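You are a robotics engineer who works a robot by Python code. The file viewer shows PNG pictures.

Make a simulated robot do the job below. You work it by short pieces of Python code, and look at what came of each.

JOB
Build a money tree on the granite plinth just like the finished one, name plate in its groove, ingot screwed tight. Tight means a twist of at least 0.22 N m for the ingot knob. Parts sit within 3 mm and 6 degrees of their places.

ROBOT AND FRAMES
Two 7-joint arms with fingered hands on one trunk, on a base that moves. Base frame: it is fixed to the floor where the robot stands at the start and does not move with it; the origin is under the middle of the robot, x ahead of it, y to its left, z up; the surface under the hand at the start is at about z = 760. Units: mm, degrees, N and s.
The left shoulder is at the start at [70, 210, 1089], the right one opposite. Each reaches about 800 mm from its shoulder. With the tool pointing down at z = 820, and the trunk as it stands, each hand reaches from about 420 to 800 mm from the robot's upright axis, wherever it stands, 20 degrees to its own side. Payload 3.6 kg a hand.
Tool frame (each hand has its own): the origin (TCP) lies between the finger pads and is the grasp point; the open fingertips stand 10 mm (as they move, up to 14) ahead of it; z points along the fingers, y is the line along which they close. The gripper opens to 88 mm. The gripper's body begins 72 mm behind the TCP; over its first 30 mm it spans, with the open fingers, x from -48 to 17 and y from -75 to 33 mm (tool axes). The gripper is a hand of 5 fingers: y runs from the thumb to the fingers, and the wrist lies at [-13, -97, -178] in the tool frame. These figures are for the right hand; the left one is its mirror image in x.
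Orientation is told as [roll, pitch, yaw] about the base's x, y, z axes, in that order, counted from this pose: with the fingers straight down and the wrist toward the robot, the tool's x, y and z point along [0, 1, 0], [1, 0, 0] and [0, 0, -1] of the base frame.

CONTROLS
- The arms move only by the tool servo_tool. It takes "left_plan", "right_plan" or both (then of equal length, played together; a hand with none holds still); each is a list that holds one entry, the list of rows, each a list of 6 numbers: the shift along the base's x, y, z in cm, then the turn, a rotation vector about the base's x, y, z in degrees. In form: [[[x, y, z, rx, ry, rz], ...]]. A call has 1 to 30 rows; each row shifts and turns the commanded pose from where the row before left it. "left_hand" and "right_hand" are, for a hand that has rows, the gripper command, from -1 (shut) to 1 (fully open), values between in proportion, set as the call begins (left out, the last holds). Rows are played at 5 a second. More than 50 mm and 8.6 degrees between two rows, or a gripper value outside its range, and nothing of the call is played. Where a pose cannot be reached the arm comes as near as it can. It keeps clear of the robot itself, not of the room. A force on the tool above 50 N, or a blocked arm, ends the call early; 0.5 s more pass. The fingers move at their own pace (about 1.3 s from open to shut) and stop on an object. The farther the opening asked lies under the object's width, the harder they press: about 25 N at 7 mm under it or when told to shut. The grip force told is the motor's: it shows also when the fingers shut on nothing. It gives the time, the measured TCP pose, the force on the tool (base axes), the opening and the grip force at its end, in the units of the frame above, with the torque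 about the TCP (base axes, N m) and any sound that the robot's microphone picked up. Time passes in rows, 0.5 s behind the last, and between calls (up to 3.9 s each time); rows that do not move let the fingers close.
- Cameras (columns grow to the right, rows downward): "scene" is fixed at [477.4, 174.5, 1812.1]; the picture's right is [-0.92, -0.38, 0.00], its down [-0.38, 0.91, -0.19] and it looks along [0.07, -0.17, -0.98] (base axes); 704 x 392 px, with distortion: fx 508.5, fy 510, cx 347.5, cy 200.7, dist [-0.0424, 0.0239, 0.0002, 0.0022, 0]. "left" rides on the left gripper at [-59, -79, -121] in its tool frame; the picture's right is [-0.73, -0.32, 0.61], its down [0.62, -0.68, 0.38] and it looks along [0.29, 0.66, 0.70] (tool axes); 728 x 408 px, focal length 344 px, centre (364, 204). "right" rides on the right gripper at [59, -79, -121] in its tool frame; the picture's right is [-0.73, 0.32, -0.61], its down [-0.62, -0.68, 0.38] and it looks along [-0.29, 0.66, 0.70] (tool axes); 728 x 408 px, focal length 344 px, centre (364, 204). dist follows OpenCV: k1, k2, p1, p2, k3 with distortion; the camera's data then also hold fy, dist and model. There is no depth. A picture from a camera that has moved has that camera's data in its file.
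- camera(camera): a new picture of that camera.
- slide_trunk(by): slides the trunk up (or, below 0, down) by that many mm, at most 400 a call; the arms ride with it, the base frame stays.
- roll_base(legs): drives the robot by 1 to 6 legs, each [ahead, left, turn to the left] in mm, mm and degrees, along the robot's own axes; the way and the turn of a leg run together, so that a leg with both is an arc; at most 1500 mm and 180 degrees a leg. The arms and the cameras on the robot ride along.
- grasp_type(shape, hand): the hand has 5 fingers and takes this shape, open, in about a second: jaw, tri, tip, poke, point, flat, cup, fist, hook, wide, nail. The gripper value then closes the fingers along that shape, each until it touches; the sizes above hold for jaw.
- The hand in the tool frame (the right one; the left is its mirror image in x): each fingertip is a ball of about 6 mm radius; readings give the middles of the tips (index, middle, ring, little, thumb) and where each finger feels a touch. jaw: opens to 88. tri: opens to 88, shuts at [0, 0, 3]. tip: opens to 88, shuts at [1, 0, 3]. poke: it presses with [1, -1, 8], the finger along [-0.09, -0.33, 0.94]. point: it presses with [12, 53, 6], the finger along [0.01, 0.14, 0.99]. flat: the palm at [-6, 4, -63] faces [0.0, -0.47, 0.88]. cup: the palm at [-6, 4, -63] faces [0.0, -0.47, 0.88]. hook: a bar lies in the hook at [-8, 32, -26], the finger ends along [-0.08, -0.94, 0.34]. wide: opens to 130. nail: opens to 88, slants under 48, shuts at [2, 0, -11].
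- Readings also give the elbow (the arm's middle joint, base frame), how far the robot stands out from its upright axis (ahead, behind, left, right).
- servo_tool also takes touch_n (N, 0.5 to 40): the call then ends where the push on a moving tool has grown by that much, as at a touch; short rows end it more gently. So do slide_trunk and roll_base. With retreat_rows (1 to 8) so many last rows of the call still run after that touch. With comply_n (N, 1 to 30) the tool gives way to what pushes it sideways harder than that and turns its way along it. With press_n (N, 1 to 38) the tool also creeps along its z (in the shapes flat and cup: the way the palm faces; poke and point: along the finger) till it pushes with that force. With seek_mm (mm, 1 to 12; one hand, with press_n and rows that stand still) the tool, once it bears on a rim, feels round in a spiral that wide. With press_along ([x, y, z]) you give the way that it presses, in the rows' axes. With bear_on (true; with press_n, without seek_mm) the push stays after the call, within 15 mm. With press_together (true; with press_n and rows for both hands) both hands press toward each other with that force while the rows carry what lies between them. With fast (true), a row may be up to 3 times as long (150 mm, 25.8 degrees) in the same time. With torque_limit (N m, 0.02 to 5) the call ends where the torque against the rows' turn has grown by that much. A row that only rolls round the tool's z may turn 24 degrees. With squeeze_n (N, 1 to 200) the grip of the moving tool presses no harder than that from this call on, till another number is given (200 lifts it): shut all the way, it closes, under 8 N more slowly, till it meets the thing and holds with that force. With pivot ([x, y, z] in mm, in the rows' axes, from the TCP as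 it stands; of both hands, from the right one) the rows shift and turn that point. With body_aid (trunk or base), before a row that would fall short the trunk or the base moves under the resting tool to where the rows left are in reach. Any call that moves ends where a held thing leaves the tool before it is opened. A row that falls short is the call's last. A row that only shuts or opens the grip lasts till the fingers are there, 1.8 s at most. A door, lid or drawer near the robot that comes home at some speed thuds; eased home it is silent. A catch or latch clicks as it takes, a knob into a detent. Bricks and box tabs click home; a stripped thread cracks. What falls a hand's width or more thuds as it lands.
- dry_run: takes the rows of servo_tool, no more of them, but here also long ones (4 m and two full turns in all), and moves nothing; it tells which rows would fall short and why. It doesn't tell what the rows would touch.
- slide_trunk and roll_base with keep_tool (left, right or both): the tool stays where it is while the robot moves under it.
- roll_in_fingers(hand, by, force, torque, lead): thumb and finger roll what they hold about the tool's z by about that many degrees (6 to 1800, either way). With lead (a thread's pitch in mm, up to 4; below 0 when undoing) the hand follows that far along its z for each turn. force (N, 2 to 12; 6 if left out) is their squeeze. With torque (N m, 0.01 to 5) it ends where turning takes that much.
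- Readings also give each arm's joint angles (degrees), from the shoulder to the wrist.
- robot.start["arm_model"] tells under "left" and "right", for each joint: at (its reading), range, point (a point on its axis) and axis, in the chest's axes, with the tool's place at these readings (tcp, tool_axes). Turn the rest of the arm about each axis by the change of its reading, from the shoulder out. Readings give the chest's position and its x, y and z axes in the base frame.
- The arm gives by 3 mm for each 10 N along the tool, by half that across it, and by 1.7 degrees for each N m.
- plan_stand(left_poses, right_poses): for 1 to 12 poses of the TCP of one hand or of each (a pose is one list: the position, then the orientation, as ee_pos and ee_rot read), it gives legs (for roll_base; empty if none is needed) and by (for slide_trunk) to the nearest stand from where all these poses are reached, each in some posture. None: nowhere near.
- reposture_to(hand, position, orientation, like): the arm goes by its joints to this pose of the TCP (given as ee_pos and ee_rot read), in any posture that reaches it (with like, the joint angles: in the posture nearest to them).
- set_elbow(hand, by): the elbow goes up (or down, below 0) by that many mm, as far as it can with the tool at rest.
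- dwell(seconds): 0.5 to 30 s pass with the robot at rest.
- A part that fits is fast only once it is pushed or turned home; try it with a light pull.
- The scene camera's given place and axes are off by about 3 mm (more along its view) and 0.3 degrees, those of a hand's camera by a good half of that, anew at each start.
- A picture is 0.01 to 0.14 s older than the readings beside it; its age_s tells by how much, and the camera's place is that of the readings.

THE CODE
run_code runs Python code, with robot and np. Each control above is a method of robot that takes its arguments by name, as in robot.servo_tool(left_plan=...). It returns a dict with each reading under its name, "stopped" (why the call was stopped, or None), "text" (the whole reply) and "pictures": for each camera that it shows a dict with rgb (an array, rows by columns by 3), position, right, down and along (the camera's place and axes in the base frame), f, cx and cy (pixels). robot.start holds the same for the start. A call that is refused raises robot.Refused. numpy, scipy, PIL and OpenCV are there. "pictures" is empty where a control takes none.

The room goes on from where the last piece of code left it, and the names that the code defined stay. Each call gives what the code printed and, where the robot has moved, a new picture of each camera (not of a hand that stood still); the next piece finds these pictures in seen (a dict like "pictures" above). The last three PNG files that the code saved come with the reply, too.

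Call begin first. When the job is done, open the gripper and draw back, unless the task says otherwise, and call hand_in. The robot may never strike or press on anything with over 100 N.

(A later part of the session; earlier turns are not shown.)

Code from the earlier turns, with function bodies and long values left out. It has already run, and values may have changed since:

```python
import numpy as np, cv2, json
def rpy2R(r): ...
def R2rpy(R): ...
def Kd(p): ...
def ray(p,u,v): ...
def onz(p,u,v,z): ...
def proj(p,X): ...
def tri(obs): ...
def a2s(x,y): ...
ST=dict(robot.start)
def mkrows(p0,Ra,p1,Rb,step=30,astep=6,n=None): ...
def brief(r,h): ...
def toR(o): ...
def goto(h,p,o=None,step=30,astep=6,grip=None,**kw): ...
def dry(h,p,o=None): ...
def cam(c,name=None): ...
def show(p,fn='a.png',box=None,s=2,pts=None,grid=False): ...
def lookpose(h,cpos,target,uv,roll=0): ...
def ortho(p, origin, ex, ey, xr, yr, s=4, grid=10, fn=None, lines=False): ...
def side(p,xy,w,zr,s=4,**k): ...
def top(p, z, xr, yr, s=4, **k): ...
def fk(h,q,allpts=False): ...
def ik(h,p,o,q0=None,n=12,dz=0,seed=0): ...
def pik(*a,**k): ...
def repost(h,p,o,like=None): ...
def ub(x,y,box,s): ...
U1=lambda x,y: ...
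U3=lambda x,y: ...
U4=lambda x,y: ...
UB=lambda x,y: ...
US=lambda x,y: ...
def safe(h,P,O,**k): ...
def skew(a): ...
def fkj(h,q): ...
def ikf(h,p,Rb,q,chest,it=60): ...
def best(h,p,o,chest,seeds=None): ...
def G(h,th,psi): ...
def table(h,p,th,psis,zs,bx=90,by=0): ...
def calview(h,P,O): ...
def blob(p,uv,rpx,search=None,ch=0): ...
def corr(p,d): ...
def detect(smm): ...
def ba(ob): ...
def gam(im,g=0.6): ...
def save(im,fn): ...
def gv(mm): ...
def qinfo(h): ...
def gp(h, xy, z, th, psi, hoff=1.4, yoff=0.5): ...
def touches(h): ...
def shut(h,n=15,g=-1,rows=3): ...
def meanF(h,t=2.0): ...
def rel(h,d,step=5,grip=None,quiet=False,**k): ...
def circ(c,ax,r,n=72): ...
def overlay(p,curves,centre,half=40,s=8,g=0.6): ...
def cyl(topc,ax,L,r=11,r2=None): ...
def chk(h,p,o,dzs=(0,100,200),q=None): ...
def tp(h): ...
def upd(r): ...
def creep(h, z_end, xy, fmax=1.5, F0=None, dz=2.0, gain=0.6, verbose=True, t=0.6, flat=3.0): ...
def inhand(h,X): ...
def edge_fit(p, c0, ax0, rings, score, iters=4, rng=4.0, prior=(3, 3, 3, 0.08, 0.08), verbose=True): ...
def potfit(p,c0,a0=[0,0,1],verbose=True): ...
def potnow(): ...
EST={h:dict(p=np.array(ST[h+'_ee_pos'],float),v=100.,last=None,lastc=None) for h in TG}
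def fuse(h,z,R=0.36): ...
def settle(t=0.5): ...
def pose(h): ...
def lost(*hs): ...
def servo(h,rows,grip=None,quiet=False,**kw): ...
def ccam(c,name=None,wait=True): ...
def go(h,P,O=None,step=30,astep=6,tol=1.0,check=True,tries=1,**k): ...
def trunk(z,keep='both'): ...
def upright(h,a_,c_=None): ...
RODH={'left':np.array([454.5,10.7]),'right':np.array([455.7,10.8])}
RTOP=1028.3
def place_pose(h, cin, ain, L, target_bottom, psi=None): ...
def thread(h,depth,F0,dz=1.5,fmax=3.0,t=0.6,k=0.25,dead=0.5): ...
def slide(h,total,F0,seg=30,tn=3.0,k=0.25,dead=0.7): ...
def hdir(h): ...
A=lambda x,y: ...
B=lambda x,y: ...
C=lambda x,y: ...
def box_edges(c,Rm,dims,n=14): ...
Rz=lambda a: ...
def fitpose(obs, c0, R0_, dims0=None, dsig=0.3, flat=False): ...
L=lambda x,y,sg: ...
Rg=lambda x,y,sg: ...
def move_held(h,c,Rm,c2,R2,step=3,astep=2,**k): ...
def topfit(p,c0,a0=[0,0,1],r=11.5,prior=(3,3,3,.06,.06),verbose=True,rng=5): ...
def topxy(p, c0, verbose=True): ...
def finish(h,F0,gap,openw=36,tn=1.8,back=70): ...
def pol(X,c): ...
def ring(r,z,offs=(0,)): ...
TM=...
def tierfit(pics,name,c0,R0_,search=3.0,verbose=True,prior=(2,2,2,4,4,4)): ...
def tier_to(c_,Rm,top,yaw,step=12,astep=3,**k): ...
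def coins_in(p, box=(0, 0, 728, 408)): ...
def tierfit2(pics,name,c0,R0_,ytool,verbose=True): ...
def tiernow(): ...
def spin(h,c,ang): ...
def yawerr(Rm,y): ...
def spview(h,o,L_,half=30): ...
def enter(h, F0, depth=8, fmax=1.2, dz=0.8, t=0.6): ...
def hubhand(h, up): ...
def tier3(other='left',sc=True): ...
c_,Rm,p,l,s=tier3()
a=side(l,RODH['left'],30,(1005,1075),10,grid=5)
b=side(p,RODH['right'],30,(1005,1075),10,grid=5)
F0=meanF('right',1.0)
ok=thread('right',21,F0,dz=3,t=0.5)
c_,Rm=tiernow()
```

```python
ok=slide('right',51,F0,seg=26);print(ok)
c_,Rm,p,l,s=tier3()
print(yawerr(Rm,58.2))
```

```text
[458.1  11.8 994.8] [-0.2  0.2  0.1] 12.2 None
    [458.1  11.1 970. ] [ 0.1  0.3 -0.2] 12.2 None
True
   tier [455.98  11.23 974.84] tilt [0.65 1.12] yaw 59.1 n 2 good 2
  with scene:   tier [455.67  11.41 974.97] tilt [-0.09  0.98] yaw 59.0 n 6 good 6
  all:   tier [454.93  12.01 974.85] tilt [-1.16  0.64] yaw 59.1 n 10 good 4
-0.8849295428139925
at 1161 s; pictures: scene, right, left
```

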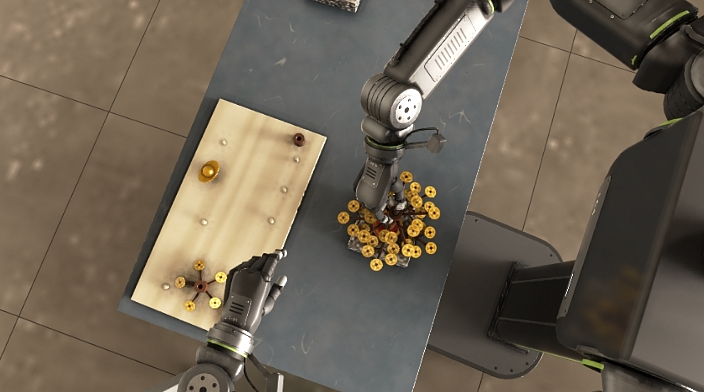

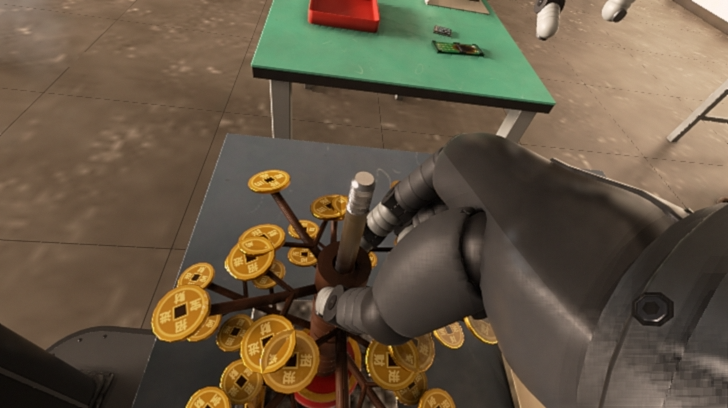

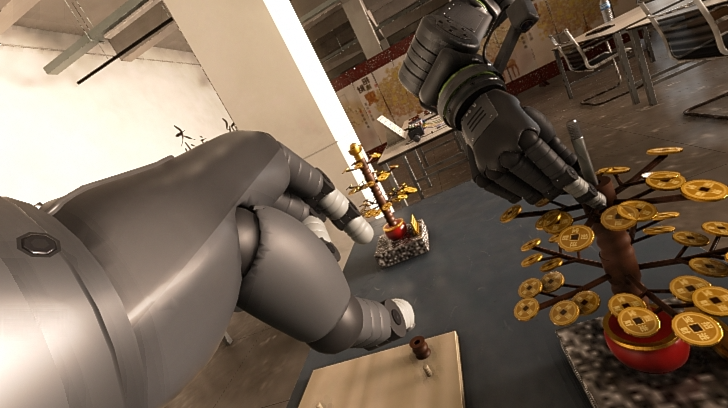

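```python
spin('right',RODH['right'],-0.7)
r=rel('right',[0,0,-9],0.8,touch_n=1.5);print('F',meanF('right',0.6)-F0,EST['right']['p'])
c_,Rm=tiernow()
servo('right',[[0]*6]*6,grip=gv(24),quiet=True);tp('right')
r=rel('right',[0,0,24],3,quiet=True,touch_n=3);print(r['stopped'])
p=ccam('right');s=ccam('scene',wait=False)
tierfit([p,s],'mid',[*RODH['right'],969],Rz(58.2+72),3.0,prior=(1.5,1.5,1.5,2,2,4))
```

```text
right pos [459.6, 12.1, 965.0] rot [30.2, 0.5, 72.5] F [-0.1, -0.6, 0.1] T [0.02, -0.02, 0.0] open 12.1 grip 6.0 stop stopped in row 9 (right hand): the force on the tool changed by as much as was asked; the commanded pose now lies on the row's line, as far along as the tool got
F [-0.5  -0.12  0.76] [459.6  12.1 965.1]
   tier [456.37  11.6  969.69] tilt [0.78 0.67] yaw 58.6 n 2 good 2
     t 1165.1 in hand [ 4.02 -1.47 -3.01] open 12.1
  open 23.5 grip 0.1 tips [[0.2, 18.1, 3.8], [-7.0, -3.4, -40.1], [0.3, -19.3, 3.4]] touch None
None
   tier [456.05  11.11 970.01] tilt [-0.09 -0.17] yaw 57.3 n 8 good 7
at 1170 s; pictures: scene, right
```

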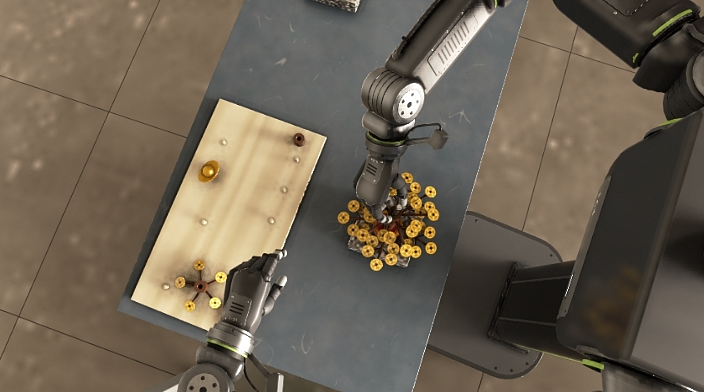

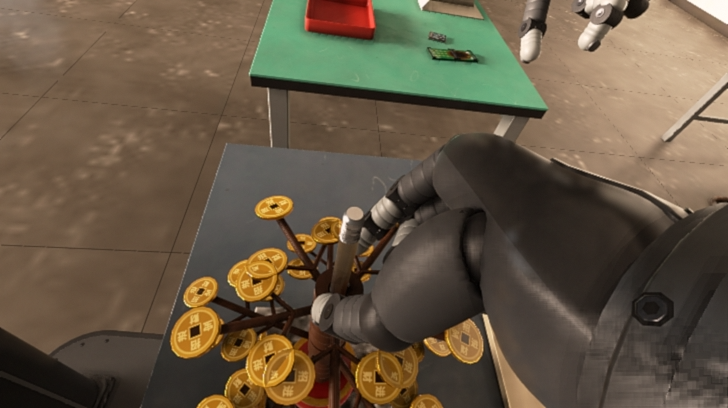

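```python
rel('right',[0,0,8],4,quiet=True)
rel('right',-hdir('right')*80+[0,0,35],15,quiet=True);settle()
rel('right',[40,-40,50],20,quiet=True);settle()
s=ccam('scene');tierfit([s],'mid',[455.3,10.6,969.5],Rz(58.2),3.0,prior=(1.5,1.5,.5,1,1,4));tierfit([s],'big',[455.3,10.6,909],Rz(22),3.0,prior=(1.5,1.5,.5,1,1,4))
dz=1092-ST['chest position'][2]
for psi in (-30,-10,10,30):
    P,O=gp('right',(695.6,-91.2),785,28,psi,1.2,-0.5);chk('right',P,O,dzs=(dz,dz+50))
print(pose('right')[0],pose('left')[0])
```

```text
tier [456.05  11.25 969.57] tilt [-0.04  0.4 ] yaw 57.3 n 6 good 5
   tier [455.71  10.51 908.98] tilt [-0.17 -0.26] yaw 21.6 n 15 good 15
right
     [695.43 -92.49 785.  ]
     [ 28   0 -30]
     dz-164: m14 [ 58  33 -75  96  23 -67 108] ez955
     dz-114: m17 [ 43  28 -62  90  13 -64  99] ez947
right
     [695.88 -92.47 785.  ]
     [ 28   0 -10]
     dz-164: m30 [ 56  37 -71  93  37 -51  81] ez956
     dz-114: m34 [ 48  33 -66  87  32 -47  77] ez971
right
     [696.3  -92.29 785.  ]
     [28  0 10]
     dz-164: m39 [ 58  37 -70  84  64 -42  43] ez963
     dz-114: m43 [ 52  34 -68  78  63 -38  38] ez986
right
     [696.63 -91.99 785.  ]
     [28  0 30]
     dz-164: m31 [ 58  32 -64  70  90 -50   2] ez960
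     dz-114: m32 [ 53  27 -60  63  88 -49  -6] ez982
[ 574.59  -50.56 1080.81] [ 583.7   168.7  1040.35]
at 1175 s; pictures: scene, right
```

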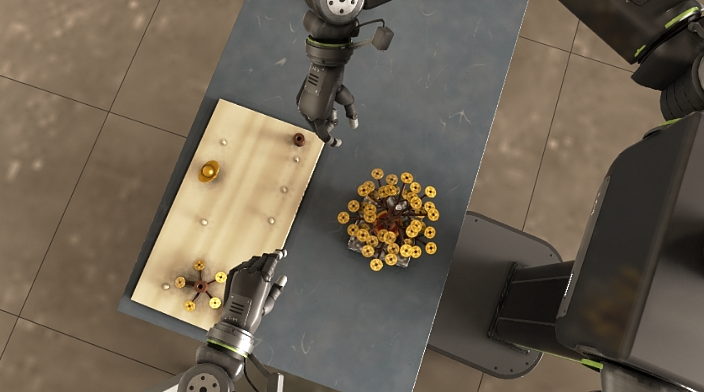

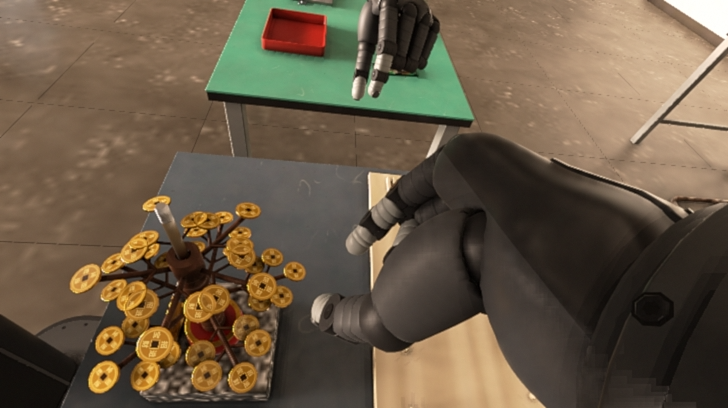

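```python
go('left',[590,200,1150],[-30,0,-45],step=35,astep=7)
P,O=gp('right',(695.6,-91.2),1000,28,20,1.2,-0.5);go('right',P,O,step=30,astep=7,grip=gv(36))
trunk(1110,None)
P,O=gp('right',(695.6,-91.2),830,28,20,1.2,-0.5);go('right',P,O,step=15)
p=ccam('right');X,a_=topxy(p,np.array([695.6,-91.2,791.3]));show(p,'a.png',(250,170,500,400),4,[proj(p,X)])
```

```text
left est [ 590.   200.4 1150.3] rot [-29.8, 0.2, -45.2] F [-0.06, 0.11, 0.07] open 34.4 grip 0.0
right est [ 697.2  -92.7 1000.1] rot [27.8, 0.2, 19.6] F [0.0, 0.29, 0.14] open 33.7 grip 0.1
trunk [93.1, -7.1, 1107.3] None
right est [696.7 -91.7 829.6] rot [27.8, 0.2, 20.2] F [-0.1, 0.1, -0.2] open 33.7 grip 0.0
   top [694.47 -92.62 791.3 ] tilt [-7.63 -0.75]
at 1189 s; pictures: scene, right, left, a.png
```

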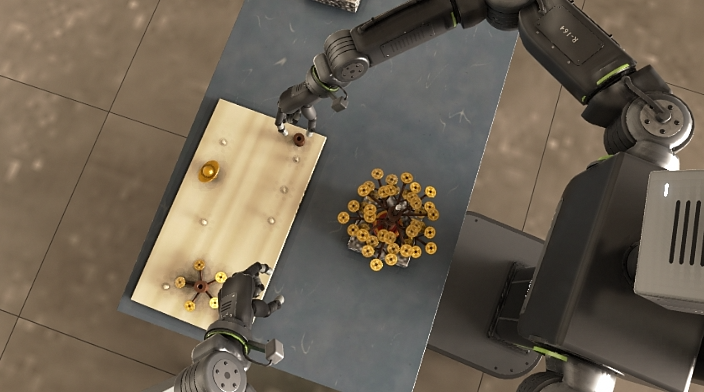

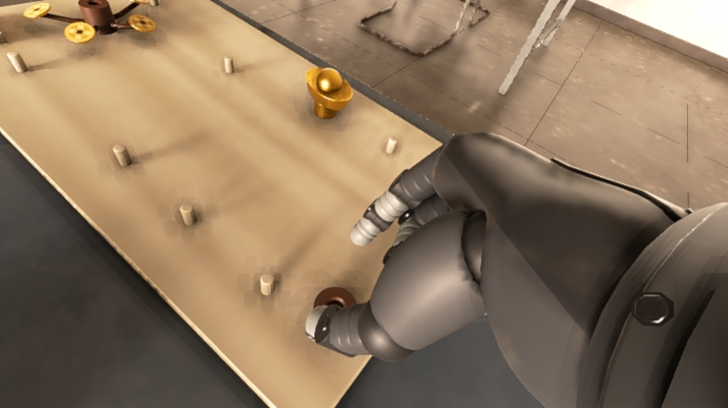

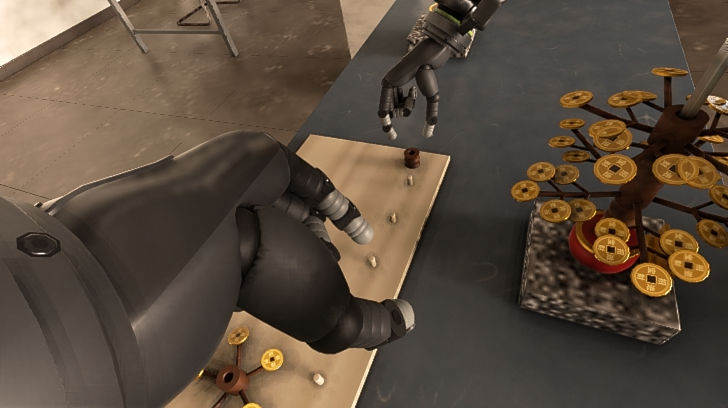

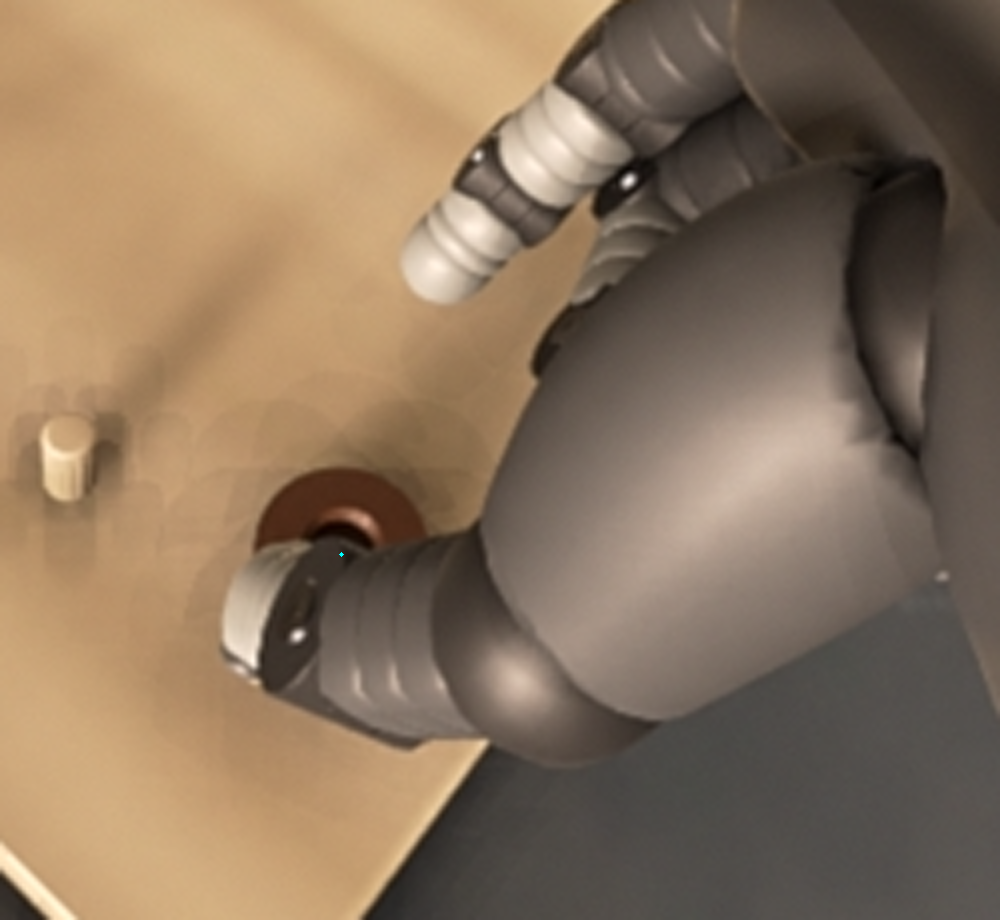

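```python
P,O=gp('right',(695.6,-91.2),804,28,20,1.2,-0.5);go('right',P,O,step=8,touch_n=3)
p=ccam('right');X,a_=topxy(p,np.array([695.6,-91.2,791.3]));show(p,'a.png',(250,170,500,400),4,[proj(p,X)])
l=ccam('left');save(gam(side(l,X[:2],40,(755,825),10,grid=5)),'b.png')
```

```text
right est [696.5 -92.5 804. ] rot [27.7, -0.1, 19.8] F [-0.02, 0.06, -0.17] open 33.7 grip 0.1
   top [695.12 -92.61 791.3 ] tilt [0.28 2.56]
at 1193 s; pictures: scene, right, a.png, b.png
```

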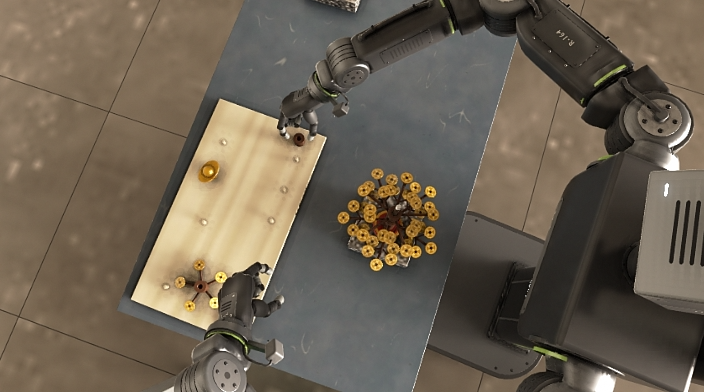

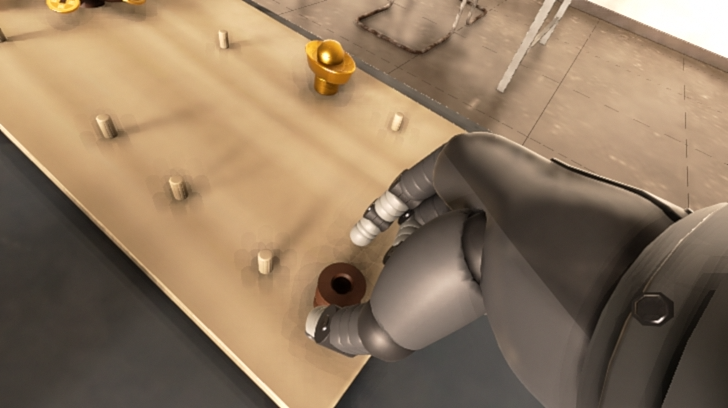

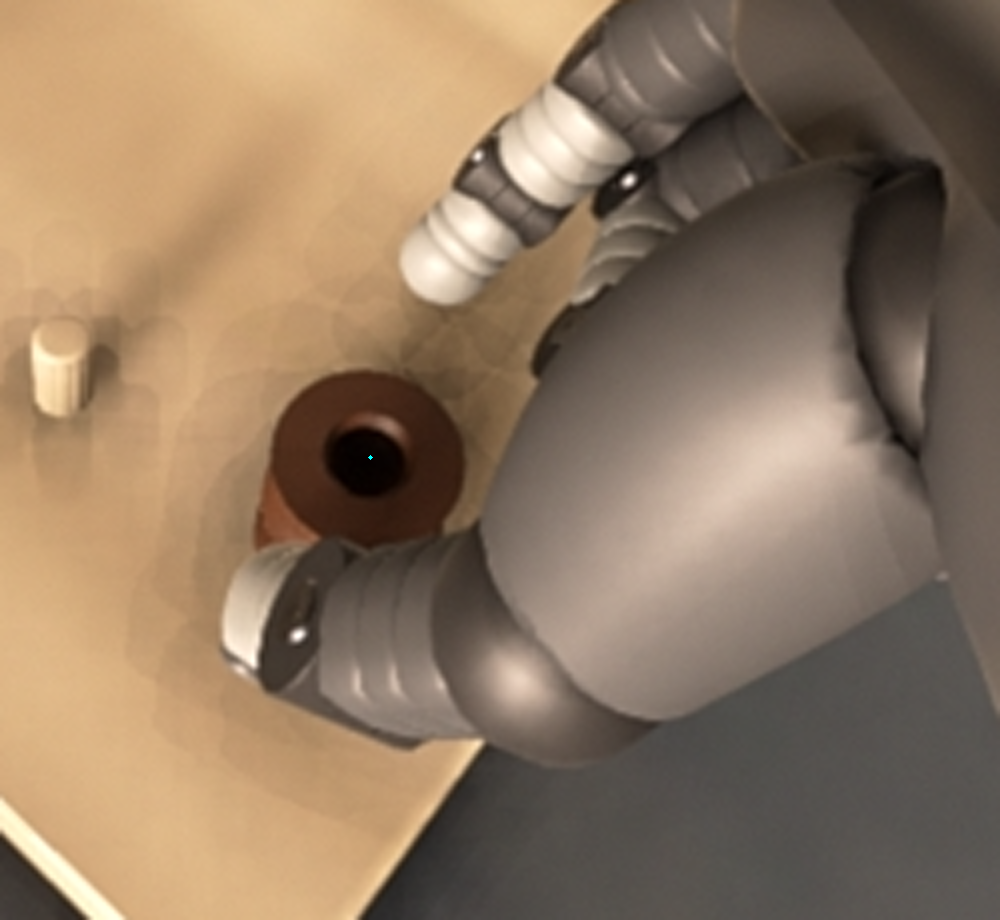

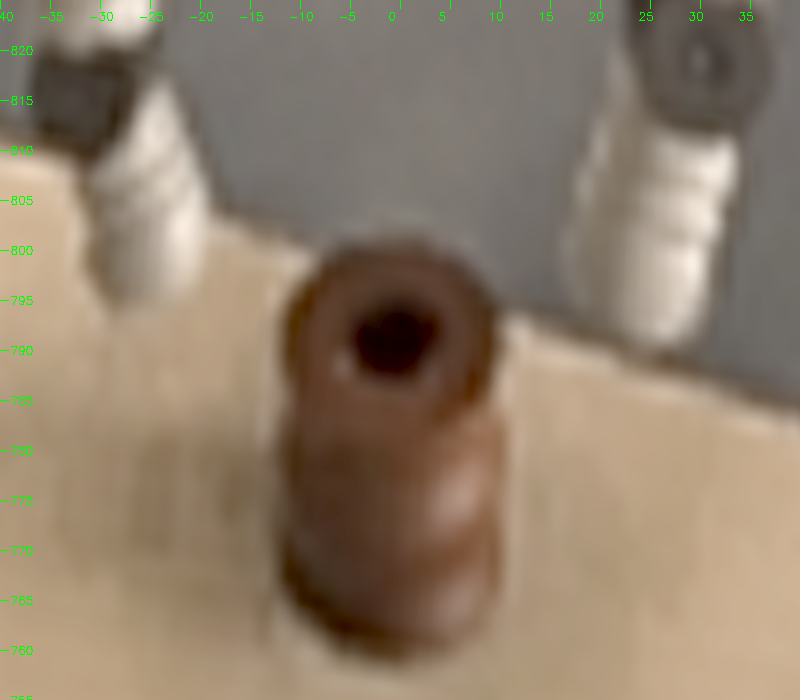

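```python
SP=X[:2].copy()
P,O=gp('right',SP,793,28,20,1.2,-0.8);go('right',P,O,step=5,touch_n=3)
P,O=gp('right',SP,785.3,28,20,1.2,-0.8);go('right',P,O,step=3,touch_n=2.5,tol=.7)
p=ccam('right');X,a_=topxy(p,np.array([*SP,791.3]));p0,Ra=pose('right');d=X-p0;print('h',d@hdir('right'),'y',d@Ra[:,1],'up',d[2])
show(p,'a.png',(250,170,500,400),4,[proj(p,X)])
```

```text
right est [696.3 -93.4 793. ] rot [28.4, 0.1, 19.8] F [0.3, 0.31, 0.33] open 33.7 grip 0.0
right est [696.2 -93.1 785.4] rot [28.0, 0.0, 19.8] F [0.04, 0.05, 0.02] open 33.7 grip 0.2
   top [695.38 -92.67 791.3 ] tilt [-0.35 -0.48]
h 0.3778770426845915 y -0.8172648559420215 up 5.877729333437742
at 1198 s; pictures: scene, right, a.png
```

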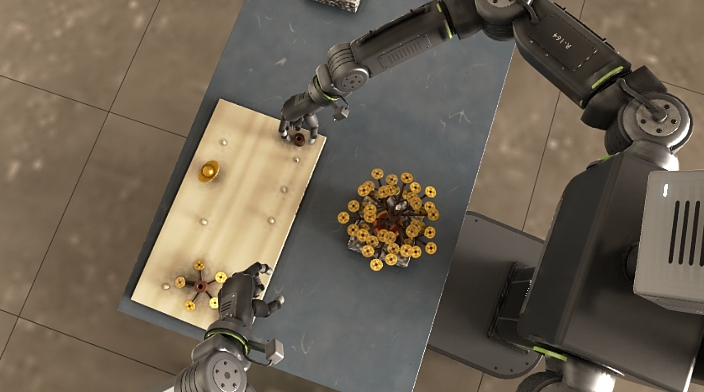

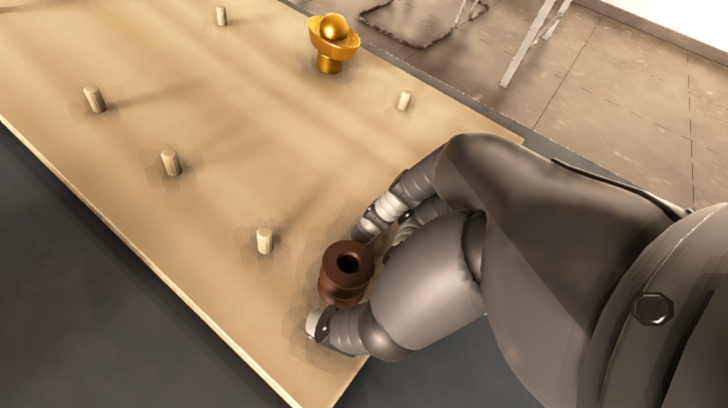

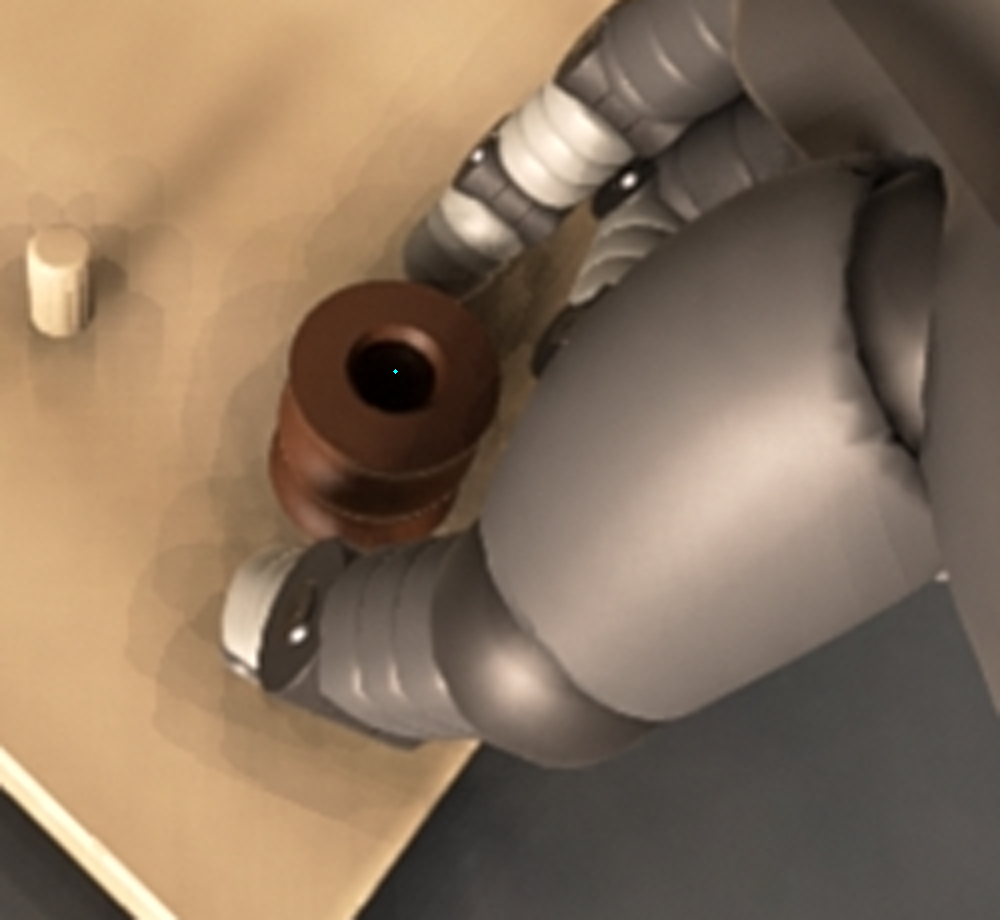

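```python
rel('right',-hdir('right')*0.6,5,quiet=True)
shut('right',5,rows=6)
p=ccam('right');X,a_=topxy(p,np.array([*SP,791.3]));p0,Ra=pose('right');d=X-p0;print('h',d@hdir('right'),'y',d@Ra[:,1],'up',d[2]);CIN=Ra.T@d;AIN=Ra.T@np.array([0,0,1.])
r=rel('right',[0,0,18],2,quiet=True,touch_n=3);print(r['stopped'])
r=rel('right',[0,0,22],6,quiet=True);print(meanF('right',.5),ST['right_opening'])
im,c_=spview('right','left',22);save(im,'a.png')
```

```text
right pos [696.8, -92.3, 784.9] rot [28.0, 0.0, 19.8] F [-0.8, -0.9, -0.2] T [0.03, 0.04, 0.01] open 18.6 grip 3.2 stop None
  tips [[0.1, 16.1, 3.7], [-6.6, -3.3, -44.8], [-20.9, -4.4, -51.9], [-31.0, -6.0, -56.0], [0.2, -14.7, 1.8]]
right_touch: [[2.3, 12.1, 3.3], -, -, -, [1.5, -9.7, 2.6]]
   top [695.94 -90.58 791.3 ] tilt [0.03 0.05]
h 2.65373268838368 y 0.34322538107061296 up 5.806947897467126
None
[-0.21 -0.11 -0.24] 18.5
top [695.01 -90.03 830.72] in hand [ 5.12  0.3  -3.85] ex [-0.91 -0.41] ex in tool [-0.06 -1.   -0.03]
at 1206 s; pictures: scene, right, a.png
```

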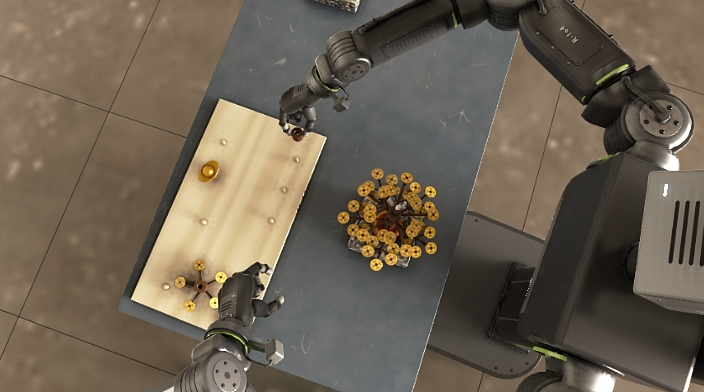

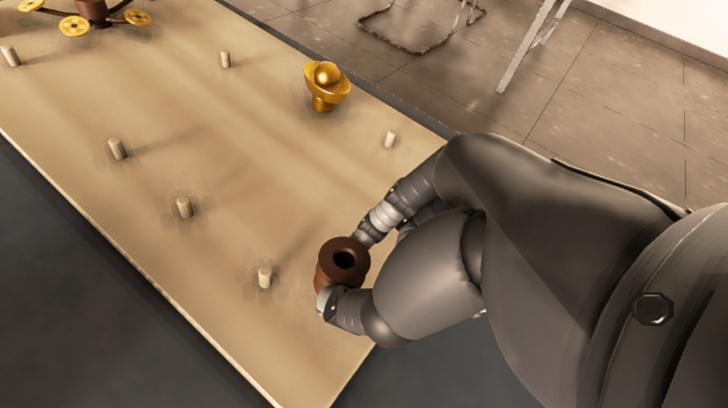

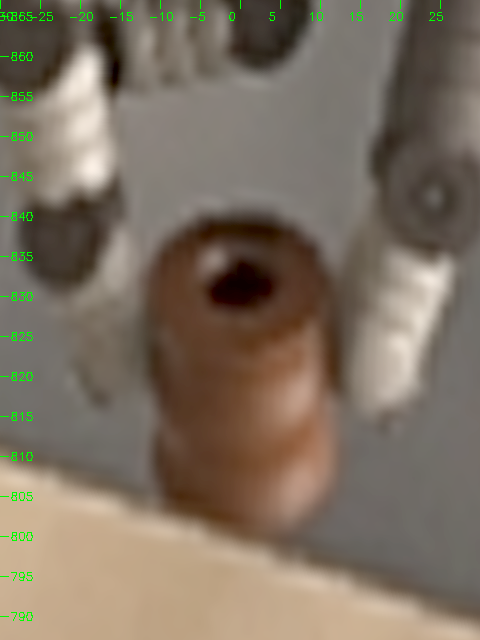

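```python
for i in range(3):
    meanF('right',2.0);p=ccam('right',wait=False);p0,Ra=pose('right');c_,a_=topxy(p,p0+Ra@CIN,False);print(Ra.T@(c_-p0),np.degrees(a_[:2]),ST['right_opening'],ST['right_finger_force'],ST['right_fingertips'][0],ST['right_fingertips'][4]);touches('right')
show(p,'a.png',(280,200,420,340),6,[proj(p,c_)])
```

```text
[ 5.1   0.32 -3.86] [0.79 0.74] 18.5 3.3 [0.1, 16.1, 3.7] [0.2, -14.7, 1.8]
[ 5.34  0.42 -3.74] [0.68 0.8 ] 18.7 3.0 [0.1, 16.1, 3.7] [1.8, -15.7, 2.0]
[ 5.33  0.39 -3.74] [1.01 0.63] 18.7 2.5 [0.1, 16.1, 3.7] [1.8, -15.7, 2.0]
at 1212 s; pictures: scene, a.png
```

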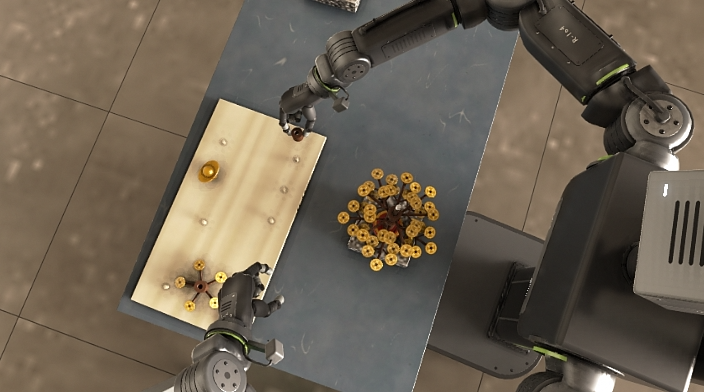

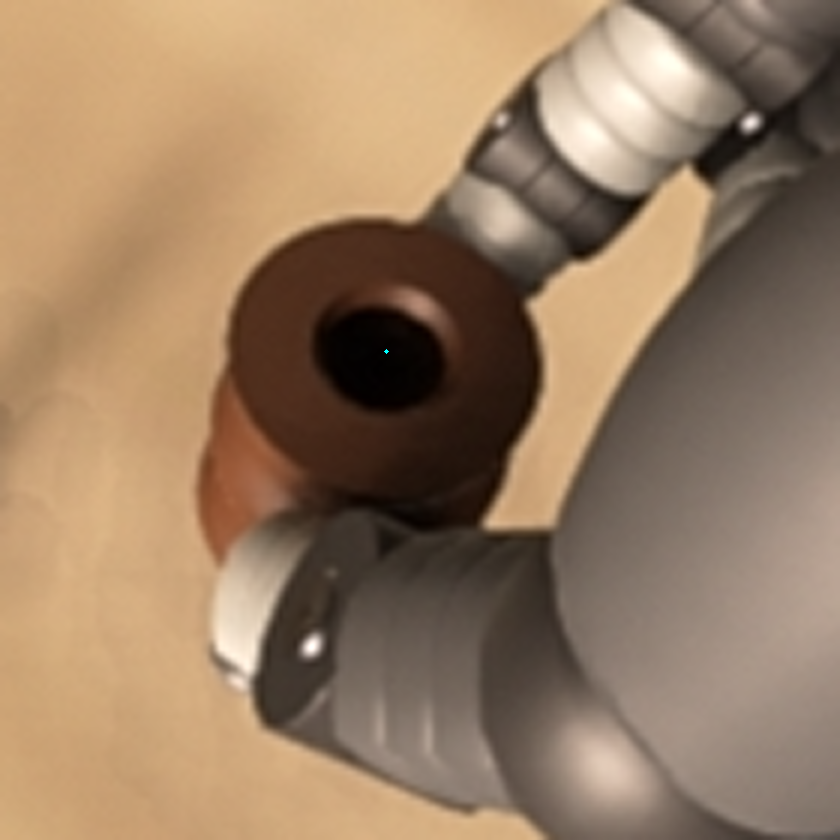

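```python
rel('right',[40,10,0],6,quiet=True)
z=pose('right')[0][2]
rel('right',[0,0,-(z-790)],5,quiet=True,touch_n=2)
r=rel('right',[0,0,-8],0.8,touch_n=1.2)
servo('right',[[0]*6]*6,grip=gv(30),quiet=True);tp('right')
p=ccam('right');p0,Ra=pose('right');X,a_=topxy(p,np.array([*(p0+Ra@CIN)[:2],791.3]));d=X-p0;print('h',d@hdir('right'),'y',d@Ra[:,1],'up',d[2])
```

```text
right pos [736.8, -82.8, 783.7] rot [28.0, 0.1, 19.8] F [0.3, -0.4, 0.4] T [-0.01, 0.02, 0.0] open 19.2 grip 3.1 stop stopped in row 10 (right hand): the force on the tool changed by as much as was asked; the commanded pose now lies on the row's line, as far along as the tool got
  open 30.0 grip 0.1 tips [[0.3, 21.4, 2.3], [-7.4, -3.6, -39.3], [0.1, -21.8, 2.1]] touch None
   top [734.94 -80.48 791.3 ] tilt [-0.5  -0.79]
h 2.9899925653016393 y -0.718701493428561 up 7.116585868049469
at 1221 s; pictures: scene, right
```

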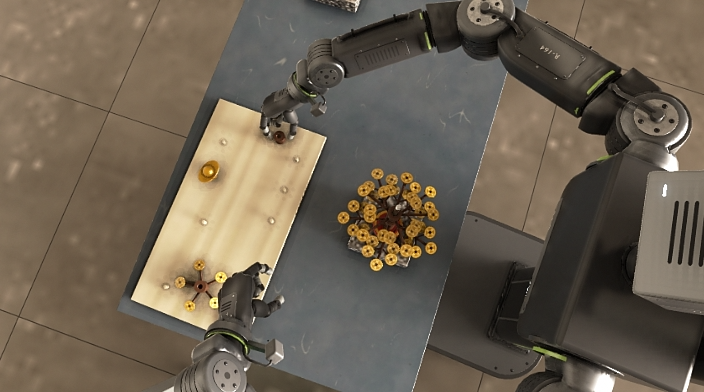

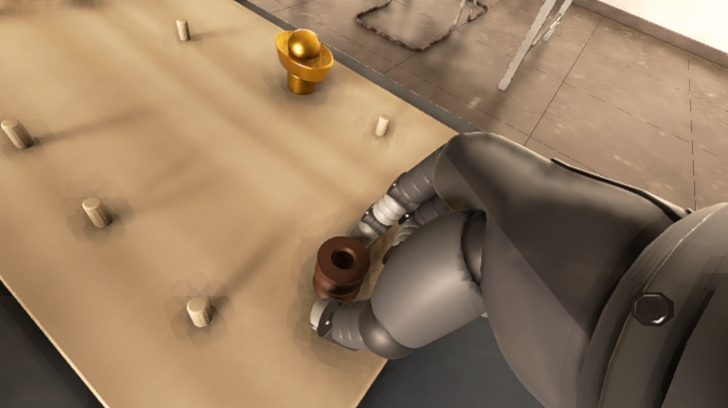

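```python
SP=X[:2].copy()
rel('right',hdir('right')*2.5+[0,0,0.5],5,quiet=True)
p=ccam('right');p0,Ra=pose('right');X,a_=topxy(p,np.array([*SP,791.3]));d=X-p0;print('h',d@hdir('right'),'y',d@Ra[:,1],'up',d[2])
shut('right',5,rows=6)
p=ccam('right');X,a_=topxy(p,np.array([*SP,791.3]));p0,Ra=pose('right');d=X-p0;print('h',d@hdir('right'),'y',d@Ra[:,1],'up',d[2]);CIN=Ra.T@d;AIN=Ra.T@np.array([0,0,1.]);print(CIN)
r=rel('right',[0,0,10],3,quiet=True,touch_n=3);print(r['stopped'])
for i in range(2):
    meanF('right',1.5);p=ccam('right',wait=False);p0,Ra=pose('right');c_,a_=topxy(p,p0+Ra@CIN,False);print(Ra.T@(c_-p0),np.degrees(a_[:2]),ST['right_opening'],ST['right_finger_force'],ST['right_fingertips'][0],ST['right_fingertips'][4])
```

```text
top [735.12 -80.57 791.3 ] tilt [ 0.82 -2.  ]
h 0.28299945573872887 y -0.22758532748612317 up 6.849336697153262
right pos [734.4, -81.9, 784.4] rot [28.0, 0.0, 19.8] F [1.2, -0.2, 0.3] T [0.04, -0.03, 0.0] open 16.9 grip 2.9 stop None
  tips [[0.0, 13.4, 4.0], [-6.5, -2.5, -46.1], [-20.5, -5.0, -51.9], [-31.1, -6.4, -55.5], [-0.4, -16.8, 2.0]]
right_touch: [[-1.2, 10.9, 3.5], -, -, -, [0.0, -10.9, 1.8]]
   top [734.19 -81.56 791.3 ] tilt [-1.32  3.09]
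h -0.33246142412472324 y -1.4282481290281728 up 6.849336697153262
[ 2.92 -1.43 -6.2 ]
None
[ 2.88 -1.21 -6.22] [-0.    0.35] 16.9 2.7 [0.0, 13.4, 4.0] [-0.4, -16.8, 2.0]
[ 2.84 -1.23 -6.25] [ 0.34 -0.53] 16.9 3.0 [0.0, 13.4, 4.0] [-0.4, -16.8, 2.0]
at 1230 s; pictures: scene, right
```

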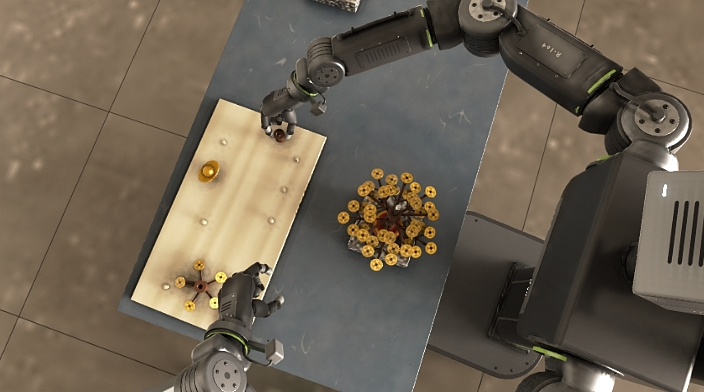

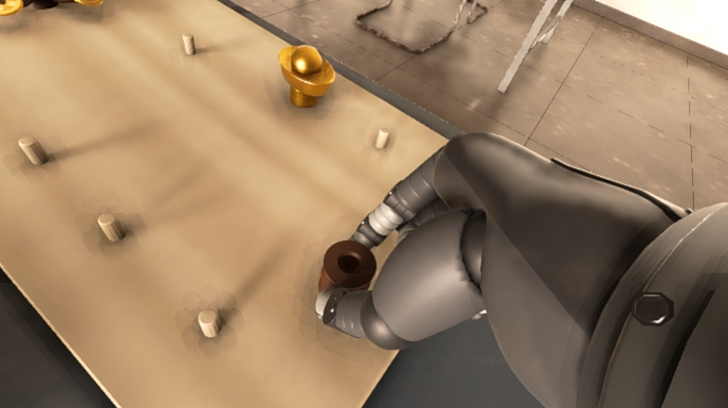

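```python
CIN=Ra.T@(c_-p0)
rel('right',[0,0,85],12,quiet=True)
trunk(1305,None)
go('left',[585,170,1075],[-20,-36,-72],step=35,astep=7)
P,Rb=place_pose('right',CIN,AIN,22,[*RODH['right'],RTOP+25],psi=30);print(P,R2rpy(Rb))
go('right',P,Rb,step=16,astep=5)
im,c_=spview('right','left',22)
P,Rb=place_pose('right',CIN,AIN,22,[*RODH['right'],RTOP+4]);go('right',P,Rb,step=6,touch_n=2,tol=.7)
im,c_=spview('right','left',22);save(im,'a.png')
p=ccam('right');save(gam(side(p,RODH['right'],30,(990,1080),8,grid=5)),'b.png')
```

```text
trunk [93.3, -7.0, 1306.5] None
left est [ 584.7  169.9 1075.8] rot [-19.7, -36.1, -72.1] F [-0.19, -0.18, 0.03] open 34.4 grip 0.0
[ 456.47   11.71 1068.45] [28.   0.  49.8]
right est [ 456.9   11.5 1068.7] rot [27.8, 0.1, 49.8] F [0.2, -0.24, -0.38] open 17.0 grip 3.1
top [ 456.08   10.11 1075.4 ] in hand [ 3.   -1.49 -6.16] ex [-0.97  0.23] ex in tool [ 0.79 -0.45  0.42]
right est [ 456.4   11.3 1047.3] rot [28.3, -0.1, 49.8] F [-0.09, -0.01, 0.08] open 16.9 grip 3.1
top [ 455.66   10.35 1054.24] in hand [ 2.94 -1.45 -6.2 ] ex [-0.97  0.23] ex in tool [ 0.79 -0.45  0.42]
at 1249 s; pictures: scene, right, left, a.png, b.png
```

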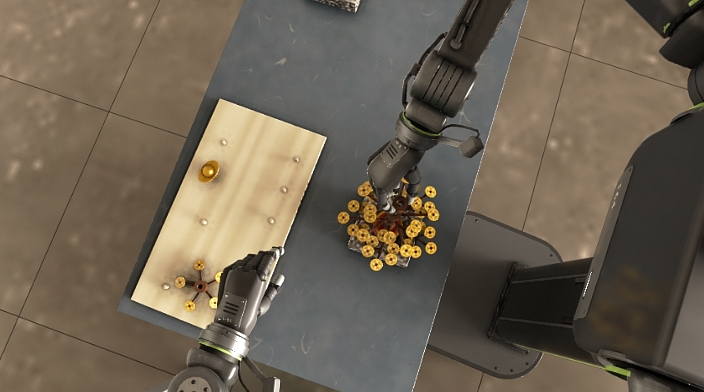

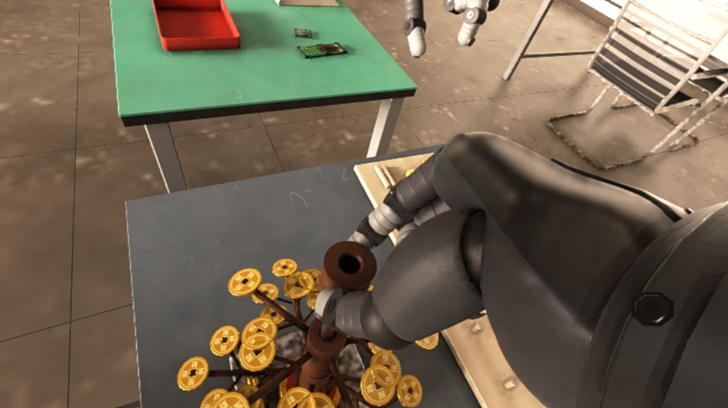

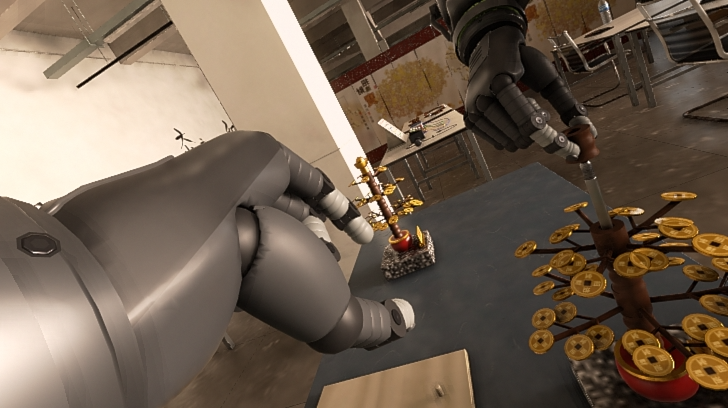

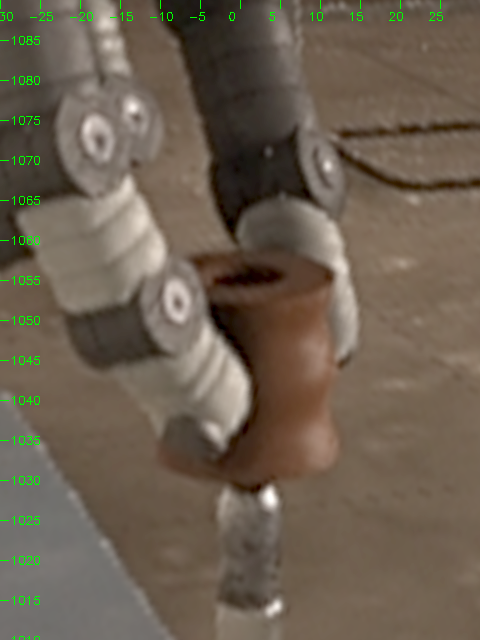

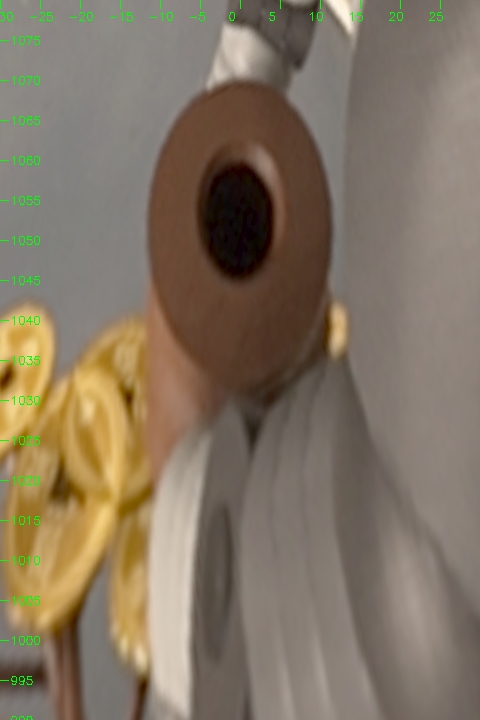

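```python
F0=meanF('right',1.0);print(F0)
rel('right',[0.1,0.1,-2],5,quiet=True)
ok=enter('right',F0,depth=7);print(ok)
if ok: ok=thread('right',21,F0,dz=3,t=0.5);print(ok)
im,c_=spview('right','left',22);save(im,'a.png')
```

```text
[ 0.13 -0.29 -0.12]
    [ 456.3   11.7 1045. ] [-0.2  0.3 -0.1]
    [ 456.2   11.6 1044.5] [0.2 0.2 0.1]
    [ 456.2   11.5 1043.6] [-0.2  0.6 -0.1]
    [ 456.3   11.4 1042.9] [-0.2  0.3 -0.1]
    [ 456.5   11.2 1041.8] [-0.3  0.3  0.2]
    [ 456.6   11.2 1040.9] [-0.5  0.3 -0. ]
    [ 456.6   11.4 1040.1] [-0.2  0.4  0.2]
    [ 456.8   11.4 1039. ] [-0.3  0.6  0.4]
    [ 456.8   11.5 1038.2] [-0.8  0.4  0.4]
True
    [ 456.8   11.6 1035.1] [-1.1  0.4  0.3]
    [ 456.8   11.5 1031.9] [-0.6  0.1  0.2]
    [ 456.6   11.5 1028.8] [-1.   0.4  0.2]
    [ 456.5   11.7 1025.9] [-0.7 -0.2  0.3]
    [ 456.4   11.5 1022.9] [-0.1  0.5  0.2]
    [ 456.4   11.4 1019.9] [-0.6  0.  -0. ]
    [ 456.1   11.5 1016.9] [0.2 0.6 0.3]
True
top [ 455.86   10.04 1023.86] in hand [ 2.44 -1.35 -6.46] ex [-0.97  0.23] ex in tool [ 0.78 -0.45  0.42]
at 1270 s; pictures: scene, right, a.png
```

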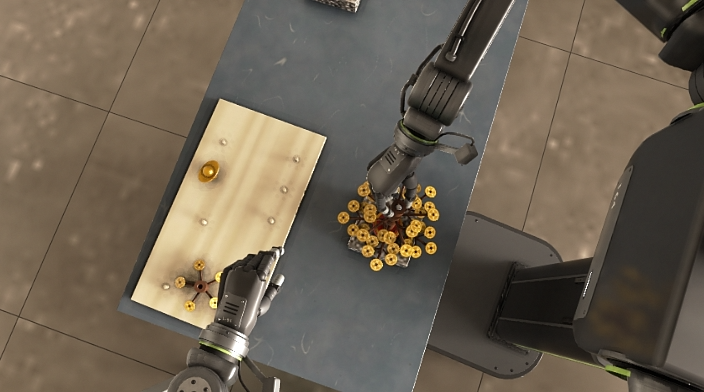

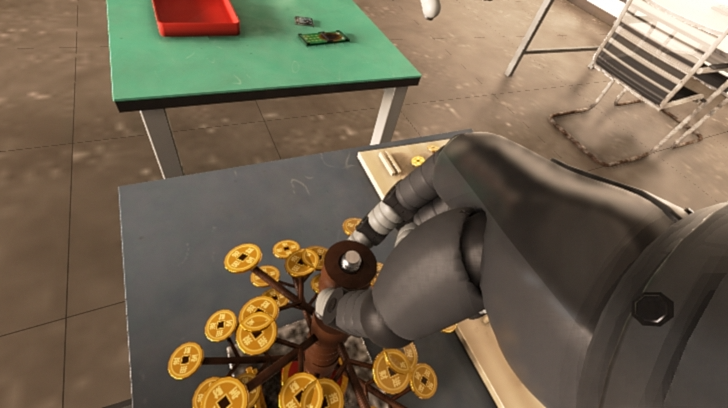

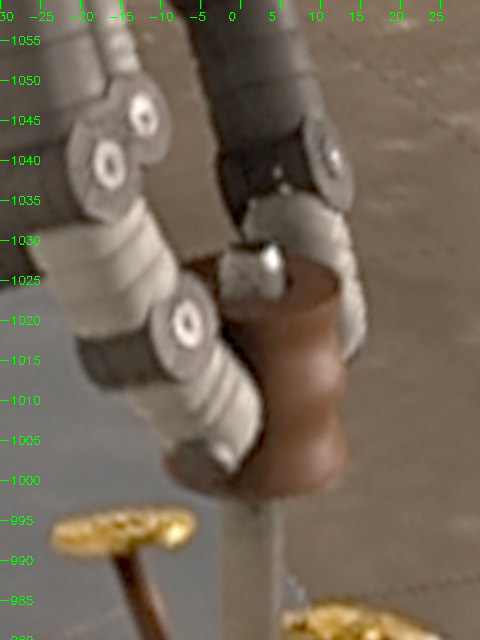

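```python
ok=slide('right',27,F0,seg=27);print(ok)
r=rel('right',[0,0,-9],0.8,touch_n=1.4);print('F',meanF('right',0.6)-F0,EST['right']['p'])
servo('right',[[0]*6]*6,grip=gv(30),quiet=True);tp('right')
r=rel('right',[0,0,24],4,quiet=True,touch_n=3);assert not r['stopped']
rel('right',-hdir('right')*80+[0,0,35],15,quiet=True);settle()
l=ccam('left');save(gam(side(l,RODH['left'],40,(930,1035),8,grid=5)),'a.png')
s=ccam('scene');tierfit([s],'mid',[455.3,10.6,969.5],Rz(58.2),3.0,prior=(1.5,1.5,.5,1,1,4));tierfit([s],'big',[455.3,10.6,909],Rz(22),3.0,prior=(1.5,1.5,.5,1,1,4))
cs,Rs=tierfit([s],'small',[751.8,265.4,793.4],Rz(12.5),3.0,prior=(1.5,1.5,.5,1,1,4))
print(TM['small'])
```

```text
[455.9  11.4 990.1] [0.1 0.5 0.2] 16.4 None
True
right pos [456.3, 11.3, 985.1] rot [28.3, -0.1, 49.8] F [0.2, -0.2, 0.3] T [-0.01, 0.02, 0.0] open 16.4 grip 2.9 stop stopped in row 11 (right hand): the force on the tool changed by as much as was asked; the commanded pose now lies on the row's line, as far along as the tool got
F [-0.39  0.17  0.64] [456.2  11.3 985.1]
  open 28.2 grip 0.0 tips [[0.8, 21.3, 4.0], [-8.0, -3.4, -39.7], [0.3, -22.0, 2.6]] touch None
   tier [456.16  11.17 969.57] tilt [0.05 0.36] yaw 57.3 n 6 good 5
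   tier [455.72  10.51 908.97] tilt [-0.16 -0.27] yaw 21.6 n 15 good 15
   tier [752.76 265.32 793.43] tilt [-0.24  0.03] yaw 12.1 n 6 good 6
[[ 43.5    0.    -6.2 ]
 [ 13.44  41.37  -6.2 ]
 [-35.19  25.57  -6.2 ]
 [-35.19 -25.57  -6.2 ]
 [ 13.44 -41.37  -6.2 ]]
at 1283 s; pictures: scene, right, left, a.png
```

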